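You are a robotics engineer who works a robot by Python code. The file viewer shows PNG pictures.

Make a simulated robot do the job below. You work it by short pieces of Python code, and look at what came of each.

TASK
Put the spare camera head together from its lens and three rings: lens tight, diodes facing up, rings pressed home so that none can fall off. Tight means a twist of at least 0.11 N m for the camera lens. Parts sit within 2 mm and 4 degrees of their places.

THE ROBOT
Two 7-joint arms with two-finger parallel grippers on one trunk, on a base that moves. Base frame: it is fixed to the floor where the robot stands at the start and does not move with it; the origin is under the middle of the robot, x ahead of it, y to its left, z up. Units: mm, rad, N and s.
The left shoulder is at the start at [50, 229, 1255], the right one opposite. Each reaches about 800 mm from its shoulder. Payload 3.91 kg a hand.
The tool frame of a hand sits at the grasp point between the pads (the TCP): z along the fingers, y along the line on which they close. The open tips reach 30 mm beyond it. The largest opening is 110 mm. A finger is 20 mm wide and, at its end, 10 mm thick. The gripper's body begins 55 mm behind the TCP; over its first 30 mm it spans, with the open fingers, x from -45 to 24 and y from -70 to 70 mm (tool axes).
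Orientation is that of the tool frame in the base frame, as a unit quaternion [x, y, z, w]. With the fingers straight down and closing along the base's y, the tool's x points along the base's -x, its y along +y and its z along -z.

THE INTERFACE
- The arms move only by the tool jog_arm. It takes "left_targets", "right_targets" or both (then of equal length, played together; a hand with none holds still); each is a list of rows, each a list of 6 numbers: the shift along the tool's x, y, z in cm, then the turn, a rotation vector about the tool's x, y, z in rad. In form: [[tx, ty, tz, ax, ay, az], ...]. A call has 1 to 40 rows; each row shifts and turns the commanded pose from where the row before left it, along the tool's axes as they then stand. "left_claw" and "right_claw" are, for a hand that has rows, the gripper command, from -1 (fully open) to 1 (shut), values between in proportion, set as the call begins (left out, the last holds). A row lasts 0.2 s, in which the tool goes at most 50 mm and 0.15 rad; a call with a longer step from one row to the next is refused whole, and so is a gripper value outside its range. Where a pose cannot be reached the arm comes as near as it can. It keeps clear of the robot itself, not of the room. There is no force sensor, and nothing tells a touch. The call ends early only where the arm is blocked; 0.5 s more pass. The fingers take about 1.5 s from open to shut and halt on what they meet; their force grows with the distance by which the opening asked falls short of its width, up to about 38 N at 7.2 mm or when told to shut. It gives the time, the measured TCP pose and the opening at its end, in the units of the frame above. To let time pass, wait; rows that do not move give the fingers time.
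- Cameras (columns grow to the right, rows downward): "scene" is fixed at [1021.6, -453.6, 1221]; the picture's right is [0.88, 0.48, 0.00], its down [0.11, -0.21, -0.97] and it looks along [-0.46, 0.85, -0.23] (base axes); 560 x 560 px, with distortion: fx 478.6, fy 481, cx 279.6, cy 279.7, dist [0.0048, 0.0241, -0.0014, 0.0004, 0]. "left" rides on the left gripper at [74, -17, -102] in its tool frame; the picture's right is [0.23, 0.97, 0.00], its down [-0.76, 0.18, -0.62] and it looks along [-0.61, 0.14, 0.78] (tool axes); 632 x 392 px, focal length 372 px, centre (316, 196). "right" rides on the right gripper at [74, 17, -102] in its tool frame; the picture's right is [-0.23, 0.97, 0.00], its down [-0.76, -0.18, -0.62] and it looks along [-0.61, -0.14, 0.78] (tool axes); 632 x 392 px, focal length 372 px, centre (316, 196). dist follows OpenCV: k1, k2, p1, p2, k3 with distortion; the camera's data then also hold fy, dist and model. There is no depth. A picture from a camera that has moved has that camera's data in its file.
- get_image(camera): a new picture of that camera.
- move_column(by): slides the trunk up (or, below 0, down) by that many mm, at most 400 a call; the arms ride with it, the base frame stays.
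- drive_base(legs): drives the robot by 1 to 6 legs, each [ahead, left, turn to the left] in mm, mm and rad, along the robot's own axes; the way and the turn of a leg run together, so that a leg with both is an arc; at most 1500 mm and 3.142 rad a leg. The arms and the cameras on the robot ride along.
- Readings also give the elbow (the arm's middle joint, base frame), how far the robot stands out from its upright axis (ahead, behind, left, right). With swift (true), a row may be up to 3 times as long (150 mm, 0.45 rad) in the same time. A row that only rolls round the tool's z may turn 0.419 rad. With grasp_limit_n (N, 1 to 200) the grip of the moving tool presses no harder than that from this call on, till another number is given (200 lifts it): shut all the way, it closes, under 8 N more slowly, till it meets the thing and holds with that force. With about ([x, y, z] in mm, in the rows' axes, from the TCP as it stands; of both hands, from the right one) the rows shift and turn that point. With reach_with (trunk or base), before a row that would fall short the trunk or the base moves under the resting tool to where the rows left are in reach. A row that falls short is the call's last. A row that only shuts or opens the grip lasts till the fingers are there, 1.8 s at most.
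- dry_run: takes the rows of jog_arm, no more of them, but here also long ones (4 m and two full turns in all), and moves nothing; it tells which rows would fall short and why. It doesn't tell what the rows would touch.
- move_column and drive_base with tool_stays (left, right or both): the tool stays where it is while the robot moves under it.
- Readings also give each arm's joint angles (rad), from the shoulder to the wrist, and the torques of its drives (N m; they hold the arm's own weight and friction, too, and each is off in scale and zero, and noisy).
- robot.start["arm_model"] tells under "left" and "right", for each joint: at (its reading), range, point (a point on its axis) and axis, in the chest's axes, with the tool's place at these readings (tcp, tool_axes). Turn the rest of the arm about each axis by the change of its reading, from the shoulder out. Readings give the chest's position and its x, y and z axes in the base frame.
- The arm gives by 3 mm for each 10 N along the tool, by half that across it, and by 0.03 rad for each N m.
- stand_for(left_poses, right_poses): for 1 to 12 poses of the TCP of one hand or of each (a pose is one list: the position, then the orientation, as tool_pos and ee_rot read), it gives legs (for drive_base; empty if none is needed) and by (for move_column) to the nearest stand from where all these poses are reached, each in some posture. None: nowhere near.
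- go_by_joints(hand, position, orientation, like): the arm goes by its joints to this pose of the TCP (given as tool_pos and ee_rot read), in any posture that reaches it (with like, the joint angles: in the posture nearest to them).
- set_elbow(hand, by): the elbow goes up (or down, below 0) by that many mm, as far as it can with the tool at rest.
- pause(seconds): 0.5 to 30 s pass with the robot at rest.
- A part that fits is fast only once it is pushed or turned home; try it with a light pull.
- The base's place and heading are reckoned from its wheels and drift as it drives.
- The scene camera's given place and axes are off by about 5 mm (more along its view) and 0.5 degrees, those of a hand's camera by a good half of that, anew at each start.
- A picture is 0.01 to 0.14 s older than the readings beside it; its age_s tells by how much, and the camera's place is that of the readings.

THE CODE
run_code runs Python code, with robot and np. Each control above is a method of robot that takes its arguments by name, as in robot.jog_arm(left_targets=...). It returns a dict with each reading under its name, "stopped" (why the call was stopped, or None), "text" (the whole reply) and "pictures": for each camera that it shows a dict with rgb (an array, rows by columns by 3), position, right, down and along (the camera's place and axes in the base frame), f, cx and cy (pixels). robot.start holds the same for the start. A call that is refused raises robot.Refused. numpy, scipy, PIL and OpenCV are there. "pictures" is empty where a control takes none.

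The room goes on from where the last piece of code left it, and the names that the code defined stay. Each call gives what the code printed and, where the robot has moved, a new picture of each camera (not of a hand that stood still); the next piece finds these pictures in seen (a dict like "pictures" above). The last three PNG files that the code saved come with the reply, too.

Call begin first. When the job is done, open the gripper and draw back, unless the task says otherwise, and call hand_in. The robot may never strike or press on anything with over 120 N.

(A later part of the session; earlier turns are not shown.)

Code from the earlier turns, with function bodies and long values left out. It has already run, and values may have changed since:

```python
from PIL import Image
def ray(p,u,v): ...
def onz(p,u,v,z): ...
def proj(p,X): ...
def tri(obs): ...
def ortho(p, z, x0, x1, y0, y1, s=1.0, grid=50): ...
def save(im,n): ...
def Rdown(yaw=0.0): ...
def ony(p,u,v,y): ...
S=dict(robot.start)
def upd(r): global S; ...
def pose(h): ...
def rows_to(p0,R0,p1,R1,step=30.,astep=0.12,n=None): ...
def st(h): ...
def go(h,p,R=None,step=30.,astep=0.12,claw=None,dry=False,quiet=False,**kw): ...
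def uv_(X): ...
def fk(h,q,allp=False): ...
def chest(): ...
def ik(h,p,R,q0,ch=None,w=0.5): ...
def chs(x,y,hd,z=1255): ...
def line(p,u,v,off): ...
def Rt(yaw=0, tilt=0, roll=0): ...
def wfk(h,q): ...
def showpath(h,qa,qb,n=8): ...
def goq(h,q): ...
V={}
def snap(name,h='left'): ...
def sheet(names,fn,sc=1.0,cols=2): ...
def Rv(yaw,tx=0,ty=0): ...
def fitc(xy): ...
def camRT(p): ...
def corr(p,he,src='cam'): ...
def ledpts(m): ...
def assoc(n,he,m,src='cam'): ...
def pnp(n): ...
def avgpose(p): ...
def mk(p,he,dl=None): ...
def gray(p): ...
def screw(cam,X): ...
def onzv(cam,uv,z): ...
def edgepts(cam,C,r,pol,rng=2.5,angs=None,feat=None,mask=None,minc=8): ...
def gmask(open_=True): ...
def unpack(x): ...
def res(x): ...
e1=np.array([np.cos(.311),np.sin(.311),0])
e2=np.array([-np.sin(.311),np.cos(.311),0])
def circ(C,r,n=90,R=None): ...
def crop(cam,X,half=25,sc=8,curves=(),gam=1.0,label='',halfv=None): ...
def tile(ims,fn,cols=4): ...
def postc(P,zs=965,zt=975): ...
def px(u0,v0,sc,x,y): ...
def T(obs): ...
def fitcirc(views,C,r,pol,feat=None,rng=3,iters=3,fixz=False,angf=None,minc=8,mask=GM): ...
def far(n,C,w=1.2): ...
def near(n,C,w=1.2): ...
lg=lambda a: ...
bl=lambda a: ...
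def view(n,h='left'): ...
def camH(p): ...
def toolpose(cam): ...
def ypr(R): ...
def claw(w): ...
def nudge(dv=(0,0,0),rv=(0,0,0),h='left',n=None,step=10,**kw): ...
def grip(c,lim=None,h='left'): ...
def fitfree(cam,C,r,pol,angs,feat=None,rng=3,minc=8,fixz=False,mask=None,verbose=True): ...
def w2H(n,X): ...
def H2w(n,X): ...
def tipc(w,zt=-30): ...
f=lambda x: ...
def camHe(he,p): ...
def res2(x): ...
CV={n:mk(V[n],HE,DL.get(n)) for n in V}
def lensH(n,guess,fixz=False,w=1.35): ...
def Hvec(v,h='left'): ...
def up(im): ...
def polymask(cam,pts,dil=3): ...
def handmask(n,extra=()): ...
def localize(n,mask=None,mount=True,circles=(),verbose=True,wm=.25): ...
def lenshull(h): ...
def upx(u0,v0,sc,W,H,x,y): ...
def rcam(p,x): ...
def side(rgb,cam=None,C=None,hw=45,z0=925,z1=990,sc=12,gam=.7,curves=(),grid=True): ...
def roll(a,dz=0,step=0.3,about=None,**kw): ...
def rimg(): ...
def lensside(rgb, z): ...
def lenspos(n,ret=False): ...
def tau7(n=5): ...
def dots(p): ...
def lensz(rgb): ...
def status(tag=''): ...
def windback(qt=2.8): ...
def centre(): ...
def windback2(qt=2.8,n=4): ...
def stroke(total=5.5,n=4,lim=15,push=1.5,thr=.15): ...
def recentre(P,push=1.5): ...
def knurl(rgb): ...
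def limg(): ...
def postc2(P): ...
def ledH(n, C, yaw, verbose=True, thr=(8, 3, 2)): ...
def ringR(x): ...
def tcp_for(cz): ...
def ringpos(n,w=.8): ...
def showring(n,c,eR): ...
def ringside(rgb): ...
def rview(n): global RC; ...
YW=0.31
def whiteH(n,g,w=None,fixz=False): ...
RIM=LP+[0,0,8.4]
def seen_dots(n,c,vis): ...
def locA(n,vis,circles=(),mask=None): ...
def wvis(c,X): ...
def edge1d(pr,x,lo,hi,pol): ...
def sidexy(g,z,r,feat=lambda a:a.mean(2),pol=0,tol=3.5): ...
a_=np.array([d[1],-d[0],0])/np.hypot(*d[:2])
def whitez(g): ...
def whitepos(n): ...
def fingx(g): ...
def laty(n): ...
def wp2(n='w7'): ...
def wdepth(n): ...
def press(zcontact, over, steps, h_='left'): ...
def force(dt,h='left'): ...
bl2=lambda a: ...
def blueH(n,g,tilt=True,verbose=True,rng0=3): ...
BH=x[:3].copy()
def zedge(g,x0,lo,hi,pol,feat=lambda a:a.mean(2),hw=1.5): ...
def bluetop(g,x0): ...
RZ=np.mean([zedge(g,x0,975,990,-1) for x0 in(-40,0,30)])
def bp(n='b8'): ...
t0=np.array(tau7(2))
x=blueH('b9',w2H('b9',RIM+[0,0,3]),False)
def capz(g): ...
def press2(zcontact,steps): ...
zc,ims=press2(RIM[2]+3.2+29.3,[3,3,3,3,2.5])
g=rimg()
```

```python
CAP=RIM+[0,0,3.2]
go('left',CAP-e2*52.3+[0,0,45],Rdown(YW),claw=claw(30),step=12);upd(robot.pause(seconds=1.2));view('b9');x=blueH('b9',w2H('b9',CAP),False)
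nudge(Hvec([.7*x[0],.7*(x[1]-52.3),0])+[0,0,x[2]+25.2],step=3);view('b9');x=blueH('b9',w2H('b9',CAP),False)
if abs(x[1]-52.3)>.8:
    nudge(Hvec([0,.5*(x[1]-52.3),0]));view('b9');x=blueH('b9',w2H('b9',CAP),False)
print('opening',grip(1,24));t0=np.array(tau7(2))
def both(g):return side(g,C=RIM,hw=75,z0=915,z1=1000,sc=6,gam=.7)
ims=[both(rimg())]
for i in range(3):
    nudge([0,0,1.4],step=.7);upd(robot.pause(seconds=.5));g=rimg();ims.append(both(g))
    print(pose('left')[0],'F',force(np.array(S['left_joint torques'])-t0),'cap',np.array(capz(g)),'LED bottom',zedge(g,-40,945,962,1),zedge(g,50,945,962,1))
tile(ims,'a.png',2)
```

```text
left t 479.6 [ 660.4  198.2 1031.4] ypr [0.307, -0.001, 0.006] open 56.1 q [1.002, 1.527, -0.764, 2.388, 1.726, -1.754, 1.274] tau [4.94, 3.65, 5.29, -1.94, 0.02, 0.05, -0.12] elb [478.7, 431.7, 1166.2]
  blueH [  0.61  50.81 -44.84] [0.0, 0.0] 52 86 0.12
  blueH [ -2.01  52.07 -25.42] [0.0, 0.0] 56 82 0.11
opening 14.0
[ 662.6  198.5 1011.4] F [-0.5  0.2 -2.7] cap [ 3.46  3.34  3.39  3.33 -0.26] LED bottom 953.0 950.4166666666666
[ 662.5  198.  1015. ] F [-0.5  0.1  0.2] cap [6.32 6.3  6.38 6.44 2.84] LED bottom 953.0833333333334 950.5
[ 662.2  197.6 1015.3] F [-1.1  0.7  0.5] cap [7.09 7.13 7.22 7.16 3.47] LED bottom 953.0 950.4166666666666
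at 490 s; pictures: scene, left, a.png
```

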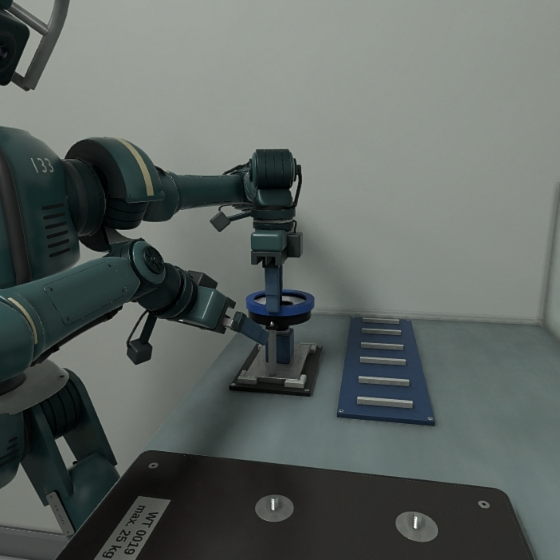

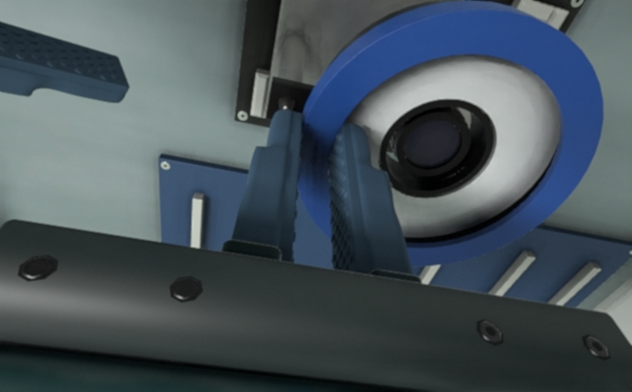

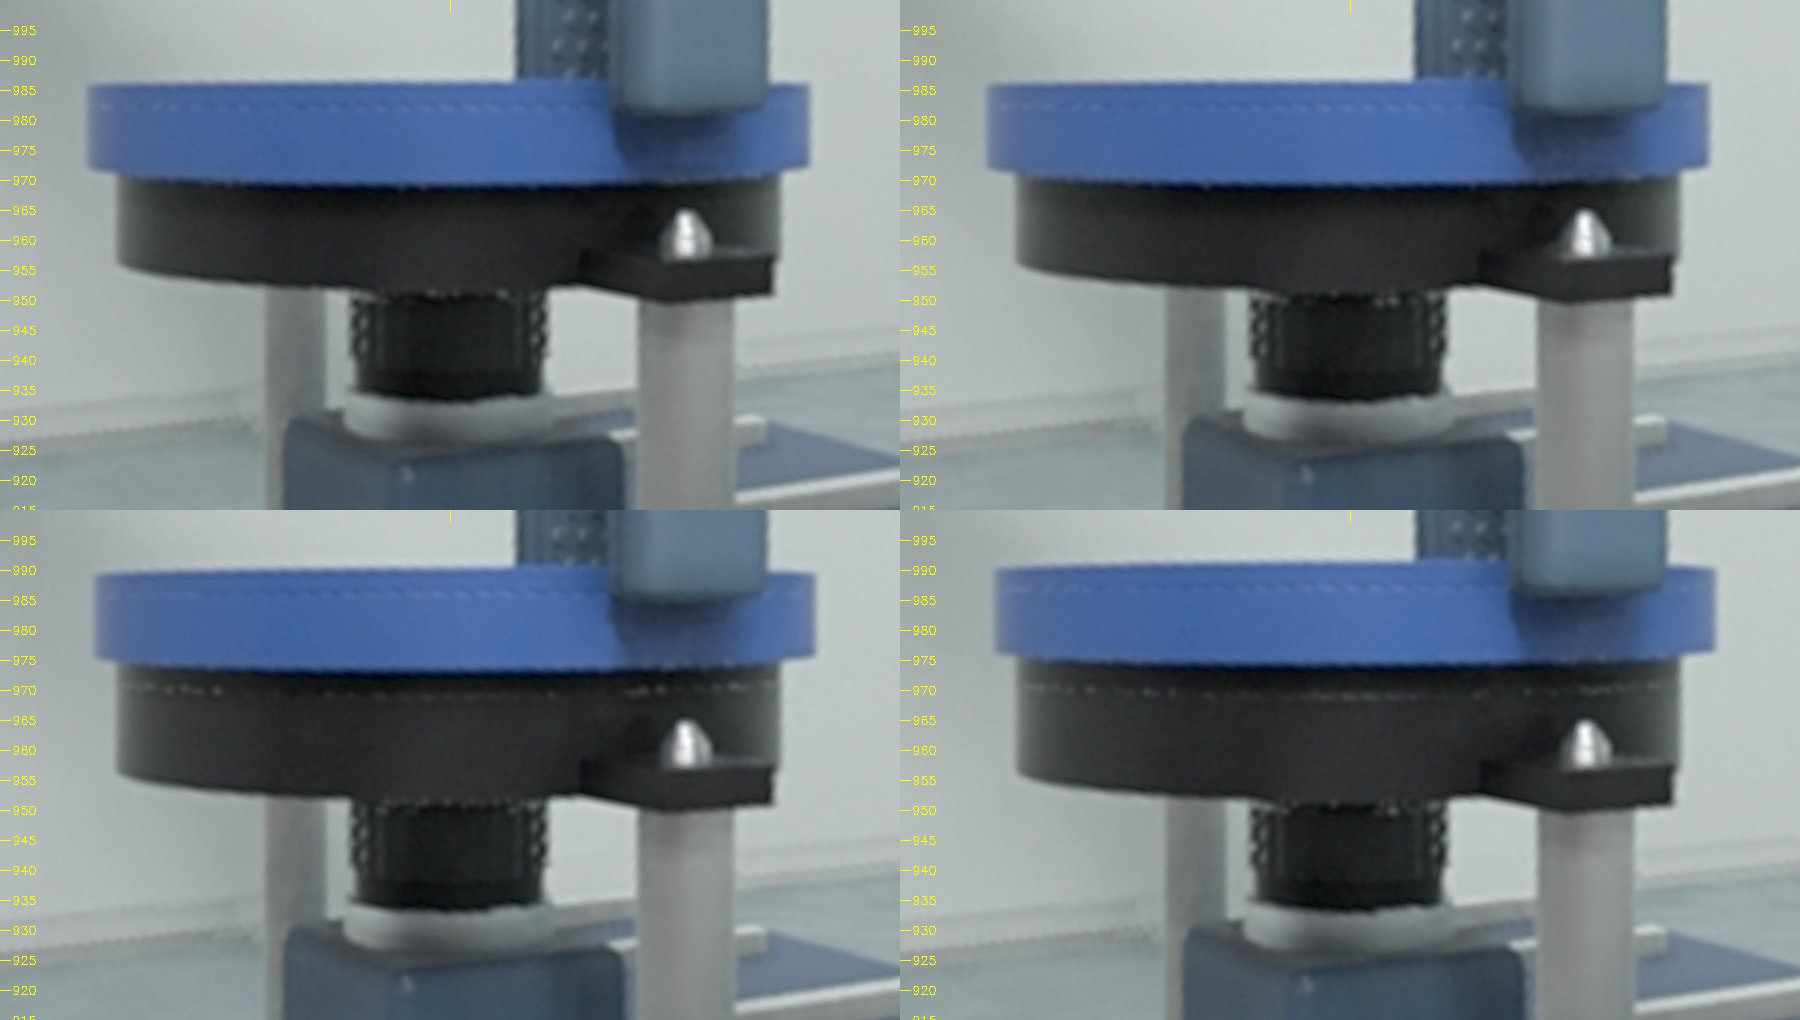

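```python
def capstate(t0=None):
    upd(robot.pause(seconds=.5));g=rimg();z=np.mean(capz(g)[:4]);sl=sidexy(g,963,55.5,pol=-1);sb=sidexy(g,RZ+z-5,60.5,feat=lambda a:a[...,2]-a[...,0],pol=1,tol=4)
    print('  cap z',round(z,2),'x',round(sb[0]-sl[0],2),'LED x',round(sl[0],2),'LED bottom',round(zedge(g,-40,945,962,1),2),'hand',pose('left')[0],'F',None if t0 is None else force(np.array(tau7(2))-t0));return g
t0=np.array(tau7(3));capstate(t0)
for i in range(8):
    nudge([0,0,-1.0],step=.5);g=capstate(t0)
```

```text
cap z 7.16 x 0.92 LED x -0.25 LED bottom 953.0 hand [ 662.2  197.5 1015.3] F [-0.4  0.   0.8]
  cap z 6.2 x 1.12 LED x -0.17 LED bottom 953.0 hand [ 662.   197.8 1015.6] F [-0.9  0.7 -0.2]
  cap z 5.38 x 1.17 LED x -0.08 LED bottom 953.0 hand [ 662.6  197.3 1013.4] F [-1.4  1.6 -0. ]
  cap z 5.25 x 1.08 LED x -0.25 LED bottom 953.0 hand [ 662.5  197.3 1013.4] F [ 0.3 -0.5 -0.2]
  cap z 3.67 x 0.96 LED x -0.25 LED bottom 953.0 hand [ 662.7  197.  1011.5] F [ 0.2  0.  -0.1]
  cap z 3.39 x 1.0 LED x -0.17 LED bottom 953.0 hand [ 662.6  197.  1011.3] F [0.4 0.4 2.8]
  cap z 3.28 x 0.96 LED x -0.12 LED bottom 953.0 hand [ 662.7  197.5 1011.3] F [0.3 0.6 3.8]
  cap z 3.15 x 0.96 LED x 0.04 LED bottom 953.0 hand [ 662.7  197.5 1011.3] F [0.1 0.5 8.5]
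  cap z 3.02 x 1.04 LED x 0.13 LED bottom 952.92 hand [ 662.7  197.4 1011.2] F [ 0.2  0.6 11.2]
at 510 s; pictures: scene, left
```

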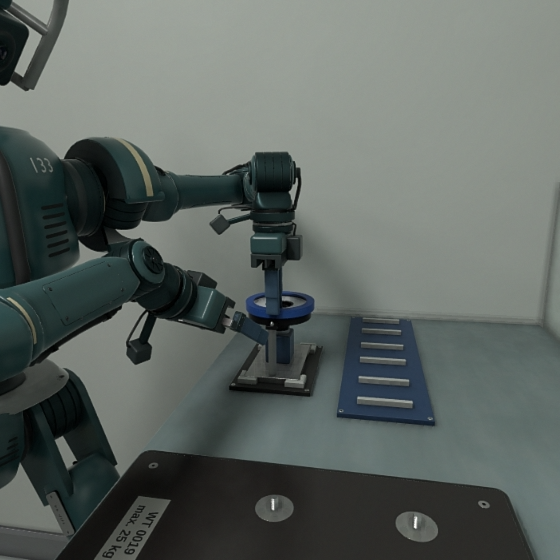

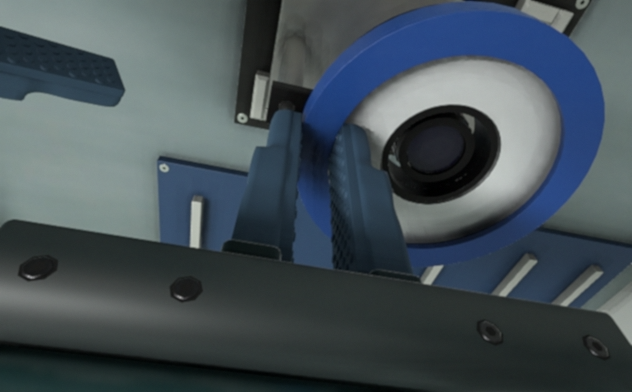

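```python
nudge([0,0,3.2],step=1);capstate(t0)
for i in range(2):
    nudge(-a_*.6,step=.3);g=capstate(t0)
view('b9');x=blueH('b9',w2H('b9',CAP),False)
Ch=fitfree(camH(V['b9']),x[:3]-[0,0,6.3],24.4,1,np.linspace(0,2*np.pi,72),mask=handmask('b9'),minc=12,fixz=True,rng=3);print('cap - white (H)',x[:3]-Ch)
```

```text
cap z 3.24 x 1.04 LED x -0.0 LED bottom 952.75 hand [ 662.9  197.3 1011.4] F [-3.2  2.1  1.9]
  cap z 3.35 x -0.38 LED x -0.25 LED bottom 953.0 hand [ 661.6  197.  1012.5] F [0.1 0.6 0.7]
  cap z 3.39 x 0.46 LED x -0.25 LED bottom 953.0 hand [ 661.3  197.  1011.1] F [ 0.7 -0.7  0.4]
  blueH [ -0.39  52.4  -24.74] [0.0, 0.0] 57 57 0.1
  fit [ -0.72  52.95 -31.04] n 55 mad 0.079
cap - white (H) [ 0.33 -0.55  6.3 ]
at 517 s; pictures: scene
```

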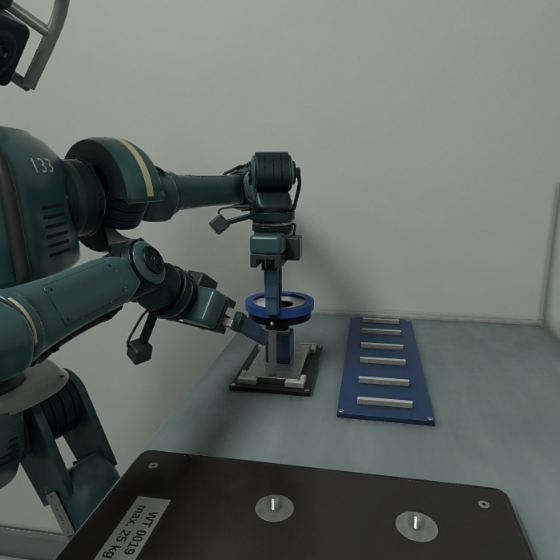

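```python
nudge(e2*.45);capstate(t0);view('b9');x=blueH('b9',w2H('b9',CAP),False)
Ch=fitfree(camH(V['b9']),x[:3]-[0,0,6.3],24.4,1,np.linspace(0,2*np.pi,72),mask=handmask('b9'),minc=12,fixz=True,rng=3);print('cap - white (H)',x[:3]-Ch)
print(grip(claw(26)));capstate();nudge([0,0,22],step=5)
go('left',RIM+[0,0,50],Rdown(YW),claw=claw(96),step=12);upd(robot.pause(seconds=1.));view('b9');x=blueH('b9',w2H('b9',CAP),False)
Ch=fitfree(camH(V['b9']),x[:3]-[0,0,6.3],24.4,1,np.linspace(0,2*np.pi,72),mask=handmask('b9'),minc=12,fixz=True,rng=3);print('cap - white (H)',x[:3]-Ch)
nudge(Hvec([.5*x[0],.5*x[1],0])+[0,0,x[2]+32],step=4);view('b9');x=blueH('b9',w2H('b9',CAP),False);print(ypr(toolpose(CV['b9'])[1]))
t0=np.array(tau7(3));capstate(t0);tot=0
for dz in(4,2,2,2,2,3,3):
    r=nudge([0,0,-dz],step=1.);tot+=dz;g=capstate(t0)
    if r['stopped']:break
```

```text
cap z 3.4 x -0.21 LED x -0.21 LED bottom 953.0 hand [ 661.2  198.5 1012.5] F [-0.   0.8  1.3]
  blueH [ -0.38  52.34 -24.65] [0.0, 0.0] 55 57 0.1
  fit [ -0.58  51.92 -30.95] n 53 mad 0.082
cap - white (H) [0.2  0.43 6.3 ]
25.6
  cap z 3.13 x -0.17 LED x -0.21 LED bottom 953.0 hand [ 661.2  198.5 1012.5] F None
left t 523.9 [ 645.7  247.1 1032.7] ypr [0.309, -0.001, 0.004] open 96.5 q [0.97, 1.787, -0.805, 2.368, 1.778, -1.607, 1.045] tau [3.55, 3.5, 5.32, -2.08, -0.12, 0.04, -0.12] elb [412.8, 434.0, 1207.4]
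  blueH [ -0.43   0.81 -46.16] [0.0, 0.0] 68 80 0.11
  fit [ -0.28   0.61 -52.46] n 72 mad 0.099
cap - white (H) [-0.16  0.2   6.3 ]
  blueH [ -1.6   -0.75 -31.23] [0.0, 0.0] 64 86 0.11
[ 0.31 -0.    0.  ]
  cap z 3.14 x -0.04 LED x -0.25 LED bottom 953.0 hand [ 645.9  248.2 1017.7] F [ 0.1 -0.1  0.1]
  cap z 3.38 x -0.08 LED x -0.04 LED bottom 953.17 hand [ 646.1  249.7 1016.2] F [0.8 2.4 4.8]
  cap z 3.2 x 0.0 LED x 0.17 LED bottom 953.0 hand [ 646.1  249.6 1016.1] F [ 0.5  3.5 13. ]
  cap z 3.01 x -0.04 LED x 0.04 LED bottom 952.83 hand [ 646.   249.6 1016.1] F [ 1.1  1.7 15.5]
  cap z 2.88 x 0.0 LED x 0.21 LED bottom 952.75 hand [ 646.   249.6 1016.1] F [ 0.8  1.8 20.1]
  cap z 2.71 x -0.04 LED x 0.5 LED bottom 952.67 hand [ 645.9  249.6 1016. ] F [ 0.5  2.3 27.7]
  cap z 2.61 x -0.04 LED x 0.71 LED bottom 952.58 hand [ 645.8  249.5 1016. ] F [ 0.8  5.9 32.4]
  cap z 2.34 x -0.04 LED x 0.71 LED bottom 952.25 hand [ 645.7  249.5 1015.9] F [ 1.2  4.3 39.8]
at 545 s; pictures: scene, left
```

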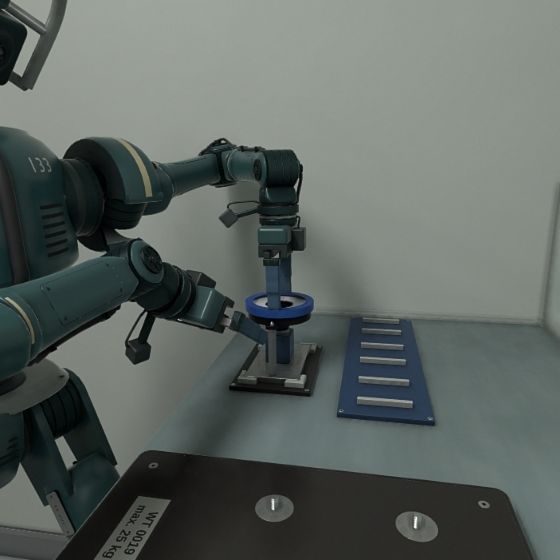

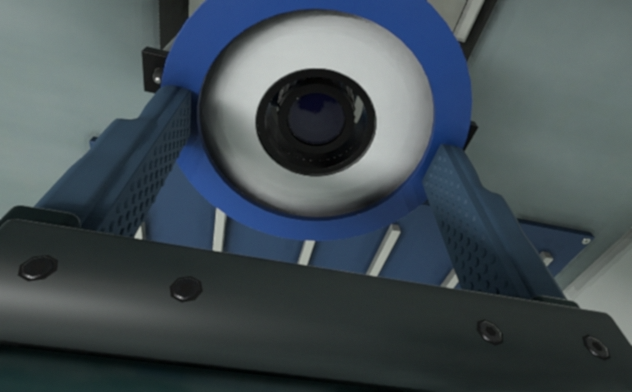

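```python
nudge([0,0,tot+14],step=3);capstate()
go('left',CAP-e2*52.3+[0,0,45],Rdown(YW),claw=claw(30),step=12);upd(robot.pause(seconds=1.2));view('b9');x=blueH('b9',w2H('b9',CAP),False)
nudge(Hvec([.6*x[0],.6*(x[1]-52.4),0])+[0,0,x[2]+25.2],step=3);view('b9');x=blueH('b9',w2H('b9',CAP),False)
for i in range(5):
    if np.hypot(x[0],x[1]-52.4)<.55:break
    nudge(Hvec([.35*x[0],.35*(x[1]-52.4),0]));view('b9');x=blueH('b9',w2H('b9',CAP),False)
t0=np.array(tau7(4));print('opening',grip(1,20));capstate(t0);tot=0
for i in range(4):
    nudge([0,0,.6],step=.3);tot+=.6;g=capstate(t0)
    if np.mean(capz(g)[:4])>3.9:break
```

```text
cap z 3.13 x -0.08 LED x -0.33 LED bottom 952.83 hand [ 647.   247.8 1033.4] F None
left t 549.8 [ 661.5  198.5 1032.6] ypr [0.309, 0.002, -0.002] open 56.9 q [1.0, 1.517, -0.75, 2.381, 1.737, -1.765, 1.279] tau [4.94, 2.37, 5.28, -2.21, -0.1, -0.06, -0.13] elb [478.8, 427.6, 1162.0]
  blueH [ -0.23  52.78 -45.88] [0.0, 0.0] 50 86 0.1
  blueH [  0.07  52.23 -23.24] [0.0, 0.0] 53 83 0.1
opening 13.8
  cap z 3.33 x -0.17 LED x -0.29 LED bottom 953.0 hand [ 661.3  198.  1009.9] F [ 0.1 -0.3  0.3]
  cap z 3.22 x -0.04 LED x -0.08 LED bottom 953.0 hand [ 661.3  198.  1009.9] F [-2.3 -1.4  0.1]
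  cap z 3.23 x -0.13 LED x -0.08 LED bottom 953.0 hand [ 661.4  198.  1009.9] F [-2.2 -1.6 -0.3]
  cap z 3.35 x -0.08 LED x -0.33 LED bottom 953.0 hand [ 661.4  198.1 1009.9] F [-0.3 -0.6 -3.4]
  cap z 5.41 x -0.08 LED x -0.25 LED bottom 953.08 hand [ 660.3  197.8 1013.5] F [ 0.3 -0.3 -0.1]
at 568 s; pictures: scene, left
```

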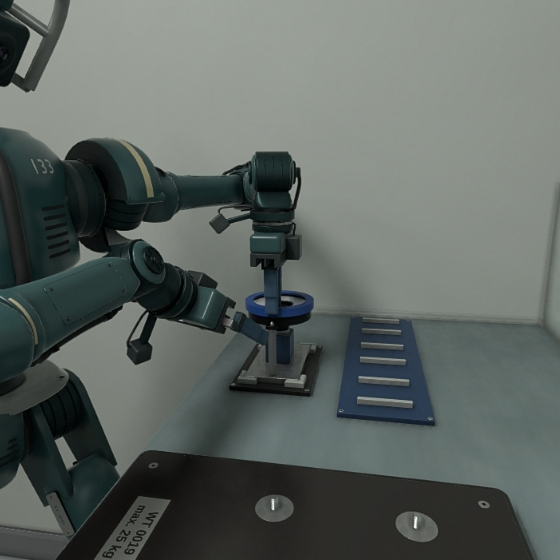

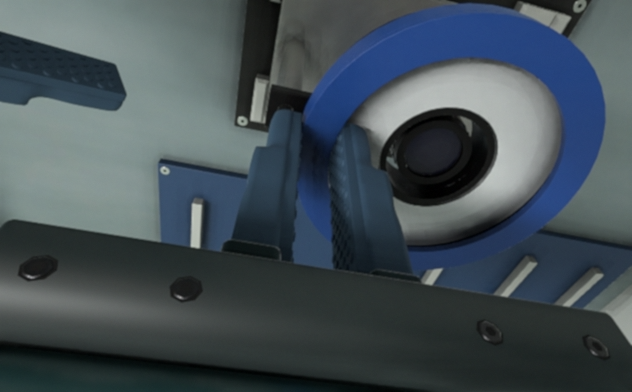

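```python
for i in range(5):
    nudge([0,0,-.8],step=.4);g=capstate(t0)
    if np.mean(capz(g)[:4])<3.5:break
print(grip(claw(26)));capstate();nudge([0,0,22],step=5)
go('left',RIM+[0,0,50],Rdown(YW),claw=claw(58),step=12);upd(robot.pause(seconds=1.));view('b9');x=blueH('b9',w2H('b9',CAP),False)
nudge(Hvec([.5*x[0],.5*x[1],0])+[0,0,x[2]+26],step=4);view('b9');x=blueH('b9',w2H('b9',CAP),False)
t0=np.array(tau7(3));tot=0
for dz in(5,4,4,3):
    r=nudge([0,0,-dz],step=1.);tot+=dz;g=capstate(t0)
    if r['stopped']:break
nudge([0,0,tot+16],step=3);grip(claw(96));view('b9');x=blueH('b9',w2H('b9',CAP),False)
Ch=fitfree(camH(V['b9']),x[:3]-[0,0,6.3],24.4,1,np.linspace(0,2*np.pi,72),mask=handmask('b9'),minc=12,fixz=True,rng=3);print('cap - white (H)',x[:3]-Ch)
nudge(Hvec([.5*x[0],.5*x[1],0])+[0,0,x[2]+32],step=4);view('b9');x=blueH('b9',w2H('b9',CAP),False)
t0=np.array(tau7(3));tot=0
for dz in(5,4,4,3,2):
    r=nudge([0,0,-dz],step=1.);tot+=dz;g=capstate(t0)
    if r['stopped']:break
nudge([0,0,tot+14],step=2.5);g=capstate()
save(side(g,C=RIM,hw=80,z0=900,z1=1010,sc=10,gam=.7),'a.png')
```

```text
cap z 4.05 x -0.25 LED x -0.21 LED bottom 953.0 hand [ 660.7  199.  1010.8] F [ 0.2 -0.1 -0.5]
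  cap z 3.78 x 0.46 LED x -0.25 LED bottom 953.08 hand [ 661.6  197.1 1011.3] F [ 0.7 -0.9 -0.8]
  cap z 3.73 x 0.37 LED x -0.21 LED bottom 953.08 hand [ 661.6  197.1 1011.3] F [ 0.5 -0.2 -0.6]
  cap z 3.13 x 0.5 LED x -0.21 LED bottom 953.08 hand [ 662.3  196.6 1010.9] F [0.4 0.2 1.1]
26.0
  cap z 3.14 x 0.46 LED x -0.25 LED bottom 953.0 hand [ 661.1  196.  1010.9] F None
left t 580.9 [ 641.9  249.4 1031.8] ypr [0.307, 0.002, -0.002] open 57.6 q [0.969, 1.812, -0.808, 2.374, 1.792, -1.593, 1.028] tau [3.36, 3.69, 5.45, -2.56, -0.03, -0.02, -0.11] elb [403.0, 431.6, 1211.1]
  blueH [  2.43  -3.03 -45.43] [0.0, 0.0] 54 72 0.1
  blueH [  1.09  -0.47 -25.64] [0.0, 0.0] 54 65 0.09
  cap z 3.2 x 0.54 LED x -0.12 LED bottom 953.0 hand [ 644.6  245.4 1009.2] F [-0.2  0.5  3.1]
  cap z 3.01 x 0.58 LED x -0.04 LED bottom 952.92 hand [ 644.5  245.3 1009.2] F [ 1.8  0.2 15.3]
  cap z 2.62 x 0.58 LED x 0.62 LED bottom 952.67 hand [ 644.5  245.3 1009.2] F [-2.2  2.  25.1]
  cap z 2.36 x 0.5 LED x 0.79 LED bottom 952.33 hand [ 644.5  245.3 1009.1] F [-2.3  2.  32.5]
  blueH [  0.9   -0.63 -42.26] [0.0, 0.0] 69 90 0.11
  fit [  1.04   0.47 -48.56] n 72 mad 0.082
cap - white (H) [-0.13 -1.09  6.3 ]
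  blueH [ -0.14  -0.32 -31.84] [0.0, 0.0] 62 88 0.11
  cap z 3.33 x -0.13 LED x 0.12 LED bottom 953.08 hand [ 645.2  248.4 1017.3] F [-0.6  2.4  5.5]
  cap z 3.01 x -0.08 LED x 0.46 LED bottom 952.92 hand [ 645.1  248.4 1017.2] F [-2.   2.9 18.3]
  cap z 2.68 x -0.08 LED x 0.96 LED bottom 952.67 hand [ 645.1  248.3 1017.1] F [-3.7  5.4 27.7]
  cap z 2.4 x 0.0 LED x 1.21 LED bottom 952.33 hand [ 645.1  248.3 1017.1] F [-4.5  5.4 34.8]
  cap z 2.19 x 0.04 LED x 1.38 LED bottom 952.17 hand [ 645.1  248.3 1017. ] F [-5.   5.7 40.1]
  cap z 3.14 x -0.08 LED x -0.21 LED bottom 952.83 hand [ 644.6  248.3 1032.8] F None
at 619 s; pictures: scene, left, a.png
```

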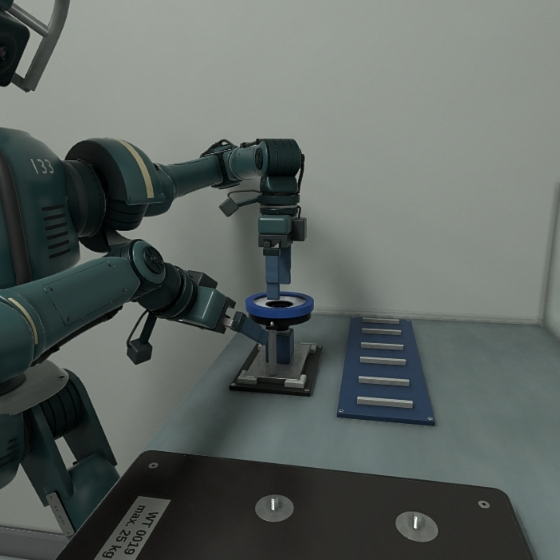

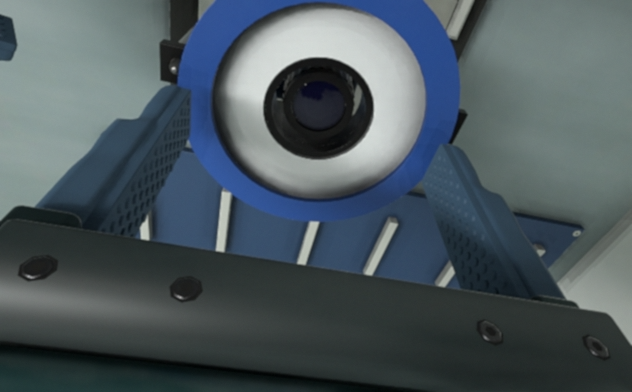

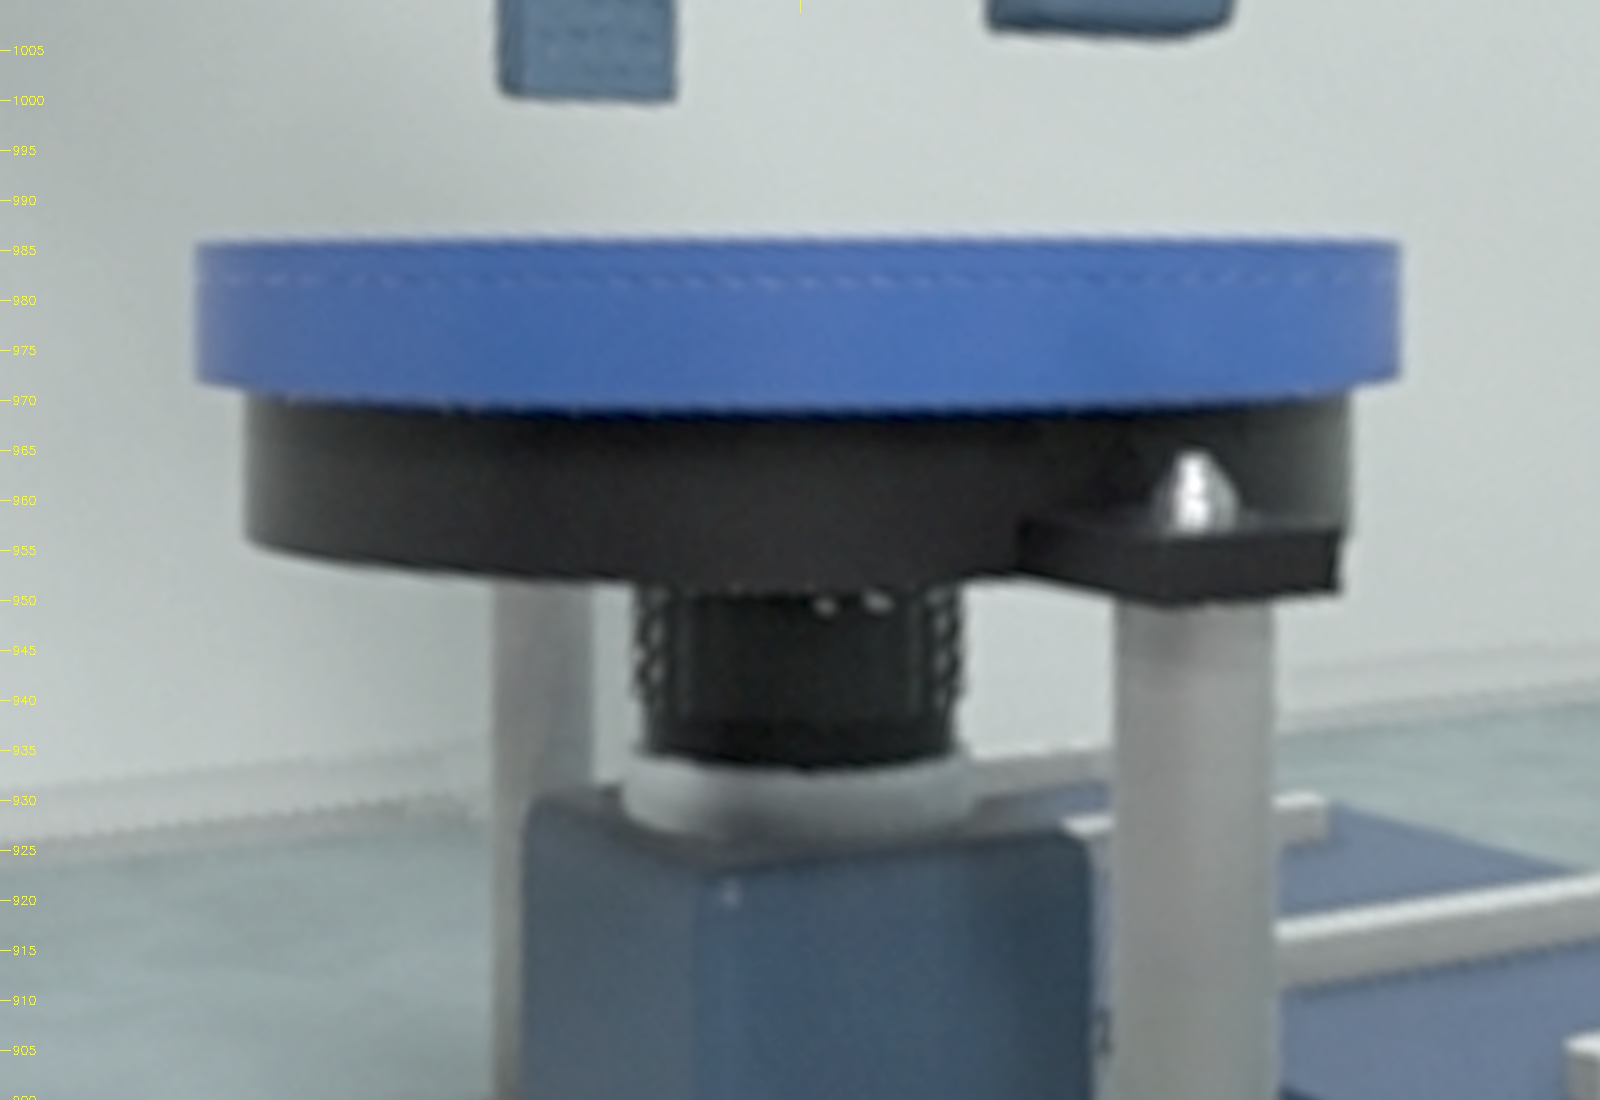

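```python
grip(-1,200)
go('left',RIM+[0,0,85]-e1*15,Rdown(YW),step=12);view('z0');x=blueH('z0',w2H('z0',CAP),True)
Ch=fitfree(camH(V['z0']),x[:3]-[0,0,6.3],24.4,1,np.linspace(0,2*np.pi,72),mask=handmask('z0'),minc=12,fixz=True,rng=3);print('cap - white (H)',x[:3]-Ch,'cap at',H2w('z0',x[:3]))
save(crop(CV['z0'],CAP,150,5,gam=.7,halfv=110),'a.png')
pr_,Rr_=pose('right')
go('right',pr_+[-5,-90,60],Rr_,step=15)
go('left',RIM+[-20,0,170],Rdown(YW),step=20);upd(robot.pause(seconds=1))
sc=robot.get_image(camera='scene')['pictures']['scene']['rgb']
Image.fromarray(sc).crop((200,260,510,450)).resize((1550,950),Image.LANCZOS).save('b.png')
```

```text
left t 621.1 [ 630.6  240.7 1069.4] ypr [0.313, 0.0, -0.002] open 109.5 q [1.07, 1.792, -0.742, 2.388, 1.892, -1.719, 1.082] tau [2.95, 2.46, 5.33, -3.35, -0.04, -0.03, -0.18] elb [405.6, 431.5, 1209.1]
  blueH [ 15.4    1.8  -81.91] [-0.0093, -0.0004] 76 90 0.1
  fit [ 15.59   1.58 -88.21] n 72 mad 0.097
cap - white (H) [-0.19  0.22  6.3 ] cap at [645.66 246.59 987.85]
right t 623.6 [ 622.6   13.  1044.2] ypr [1.452, -0.952, -0.001] open 109.8 q [1.464, 0.312, -1.541, 2.229, -2.08, 0.756, -2.606] tau [12.31, 0.09, 5.06, 1.0, -0.04, -0.72, 0.07] elb [656.4, -437.3, 1138.9]
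left t 625.1 [ 624.4  245.4 1151.7] ypr [0.303, 0.001, 0.008] open 109.5 q [0.773, 1.707, -0.119, 2.248, 2.096, -2.005, 1.14] tau [4.14, 4.9, 4.94, -3.77, -0.01, -0.02, -0.19] elb [429.8, 433.7, 1207.2]
at 626 s; pictures: scene, right, left, a.png, b.png
```

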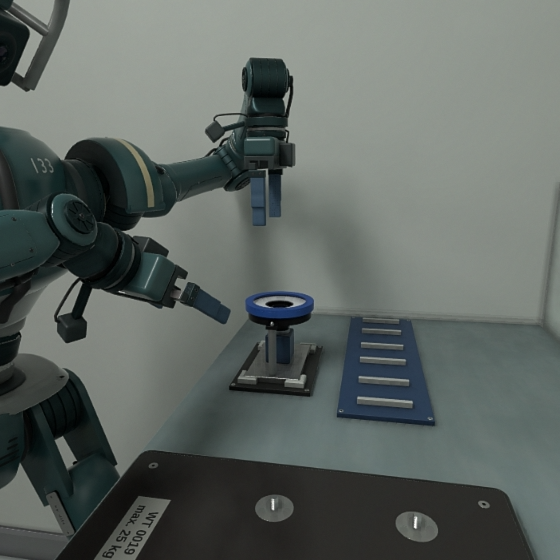

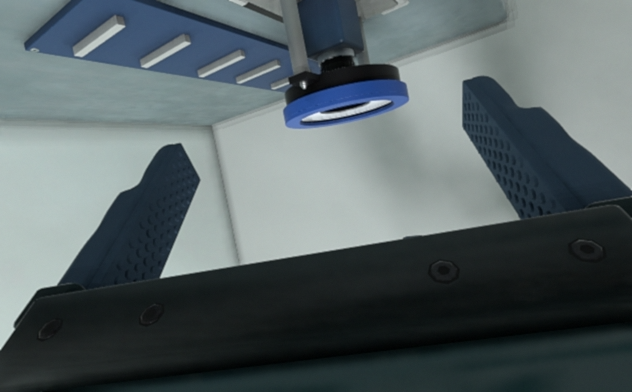

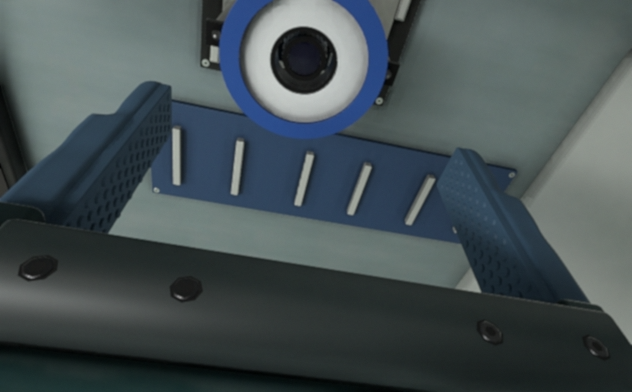

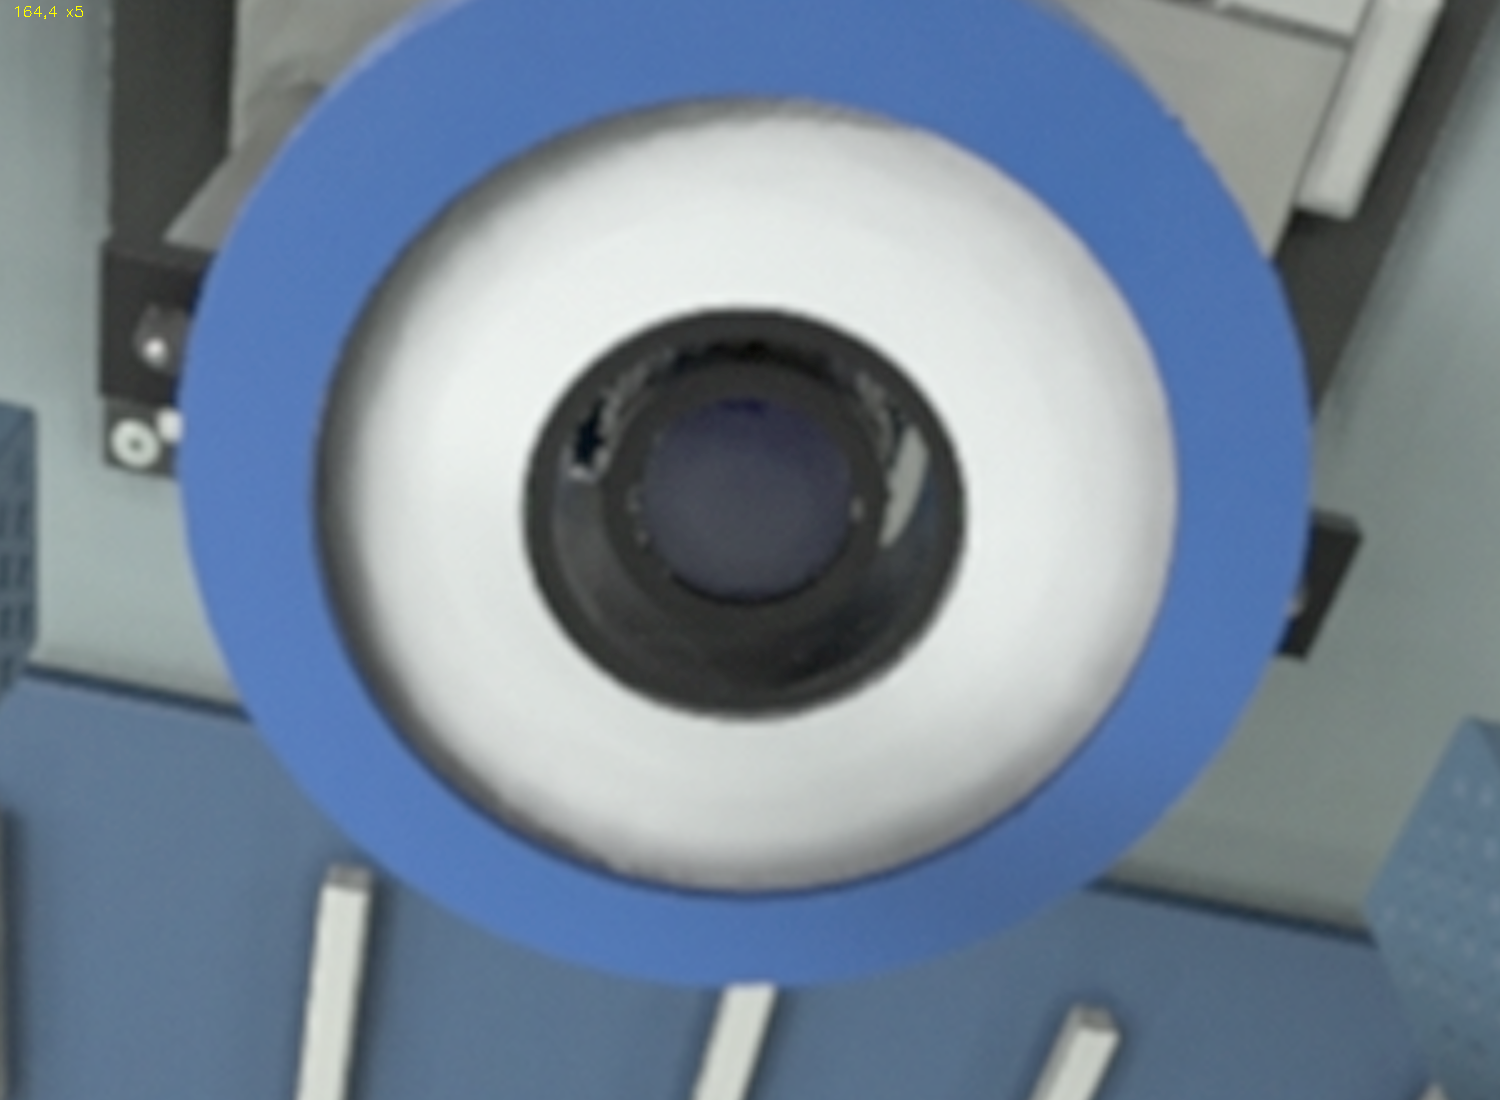

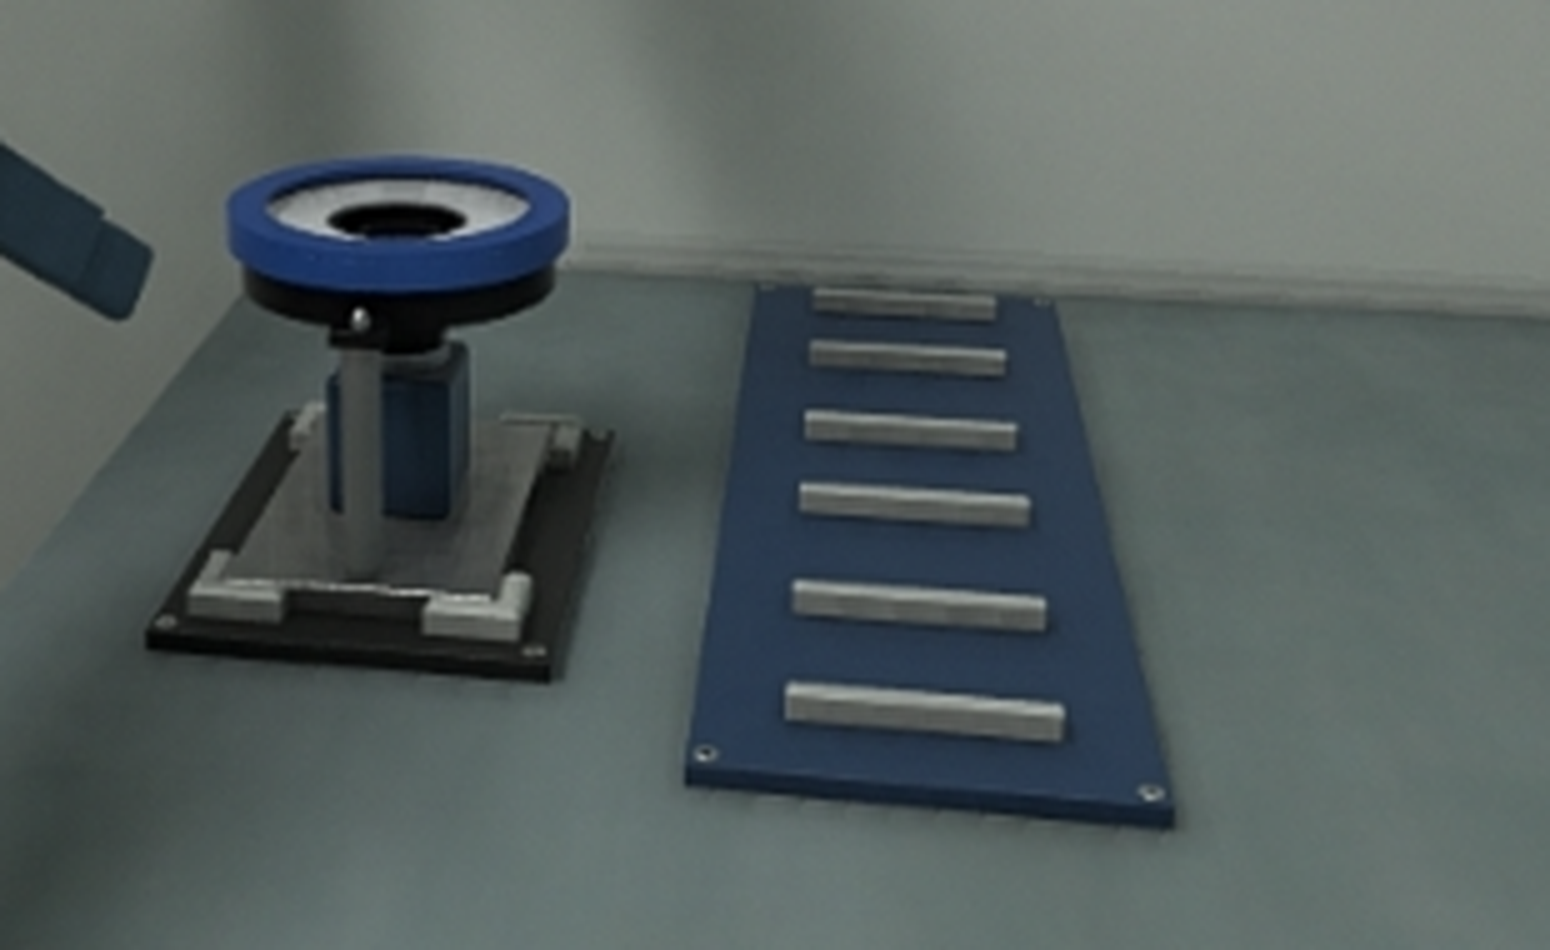

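Request:
hand_in()

```text
Handed in.
```

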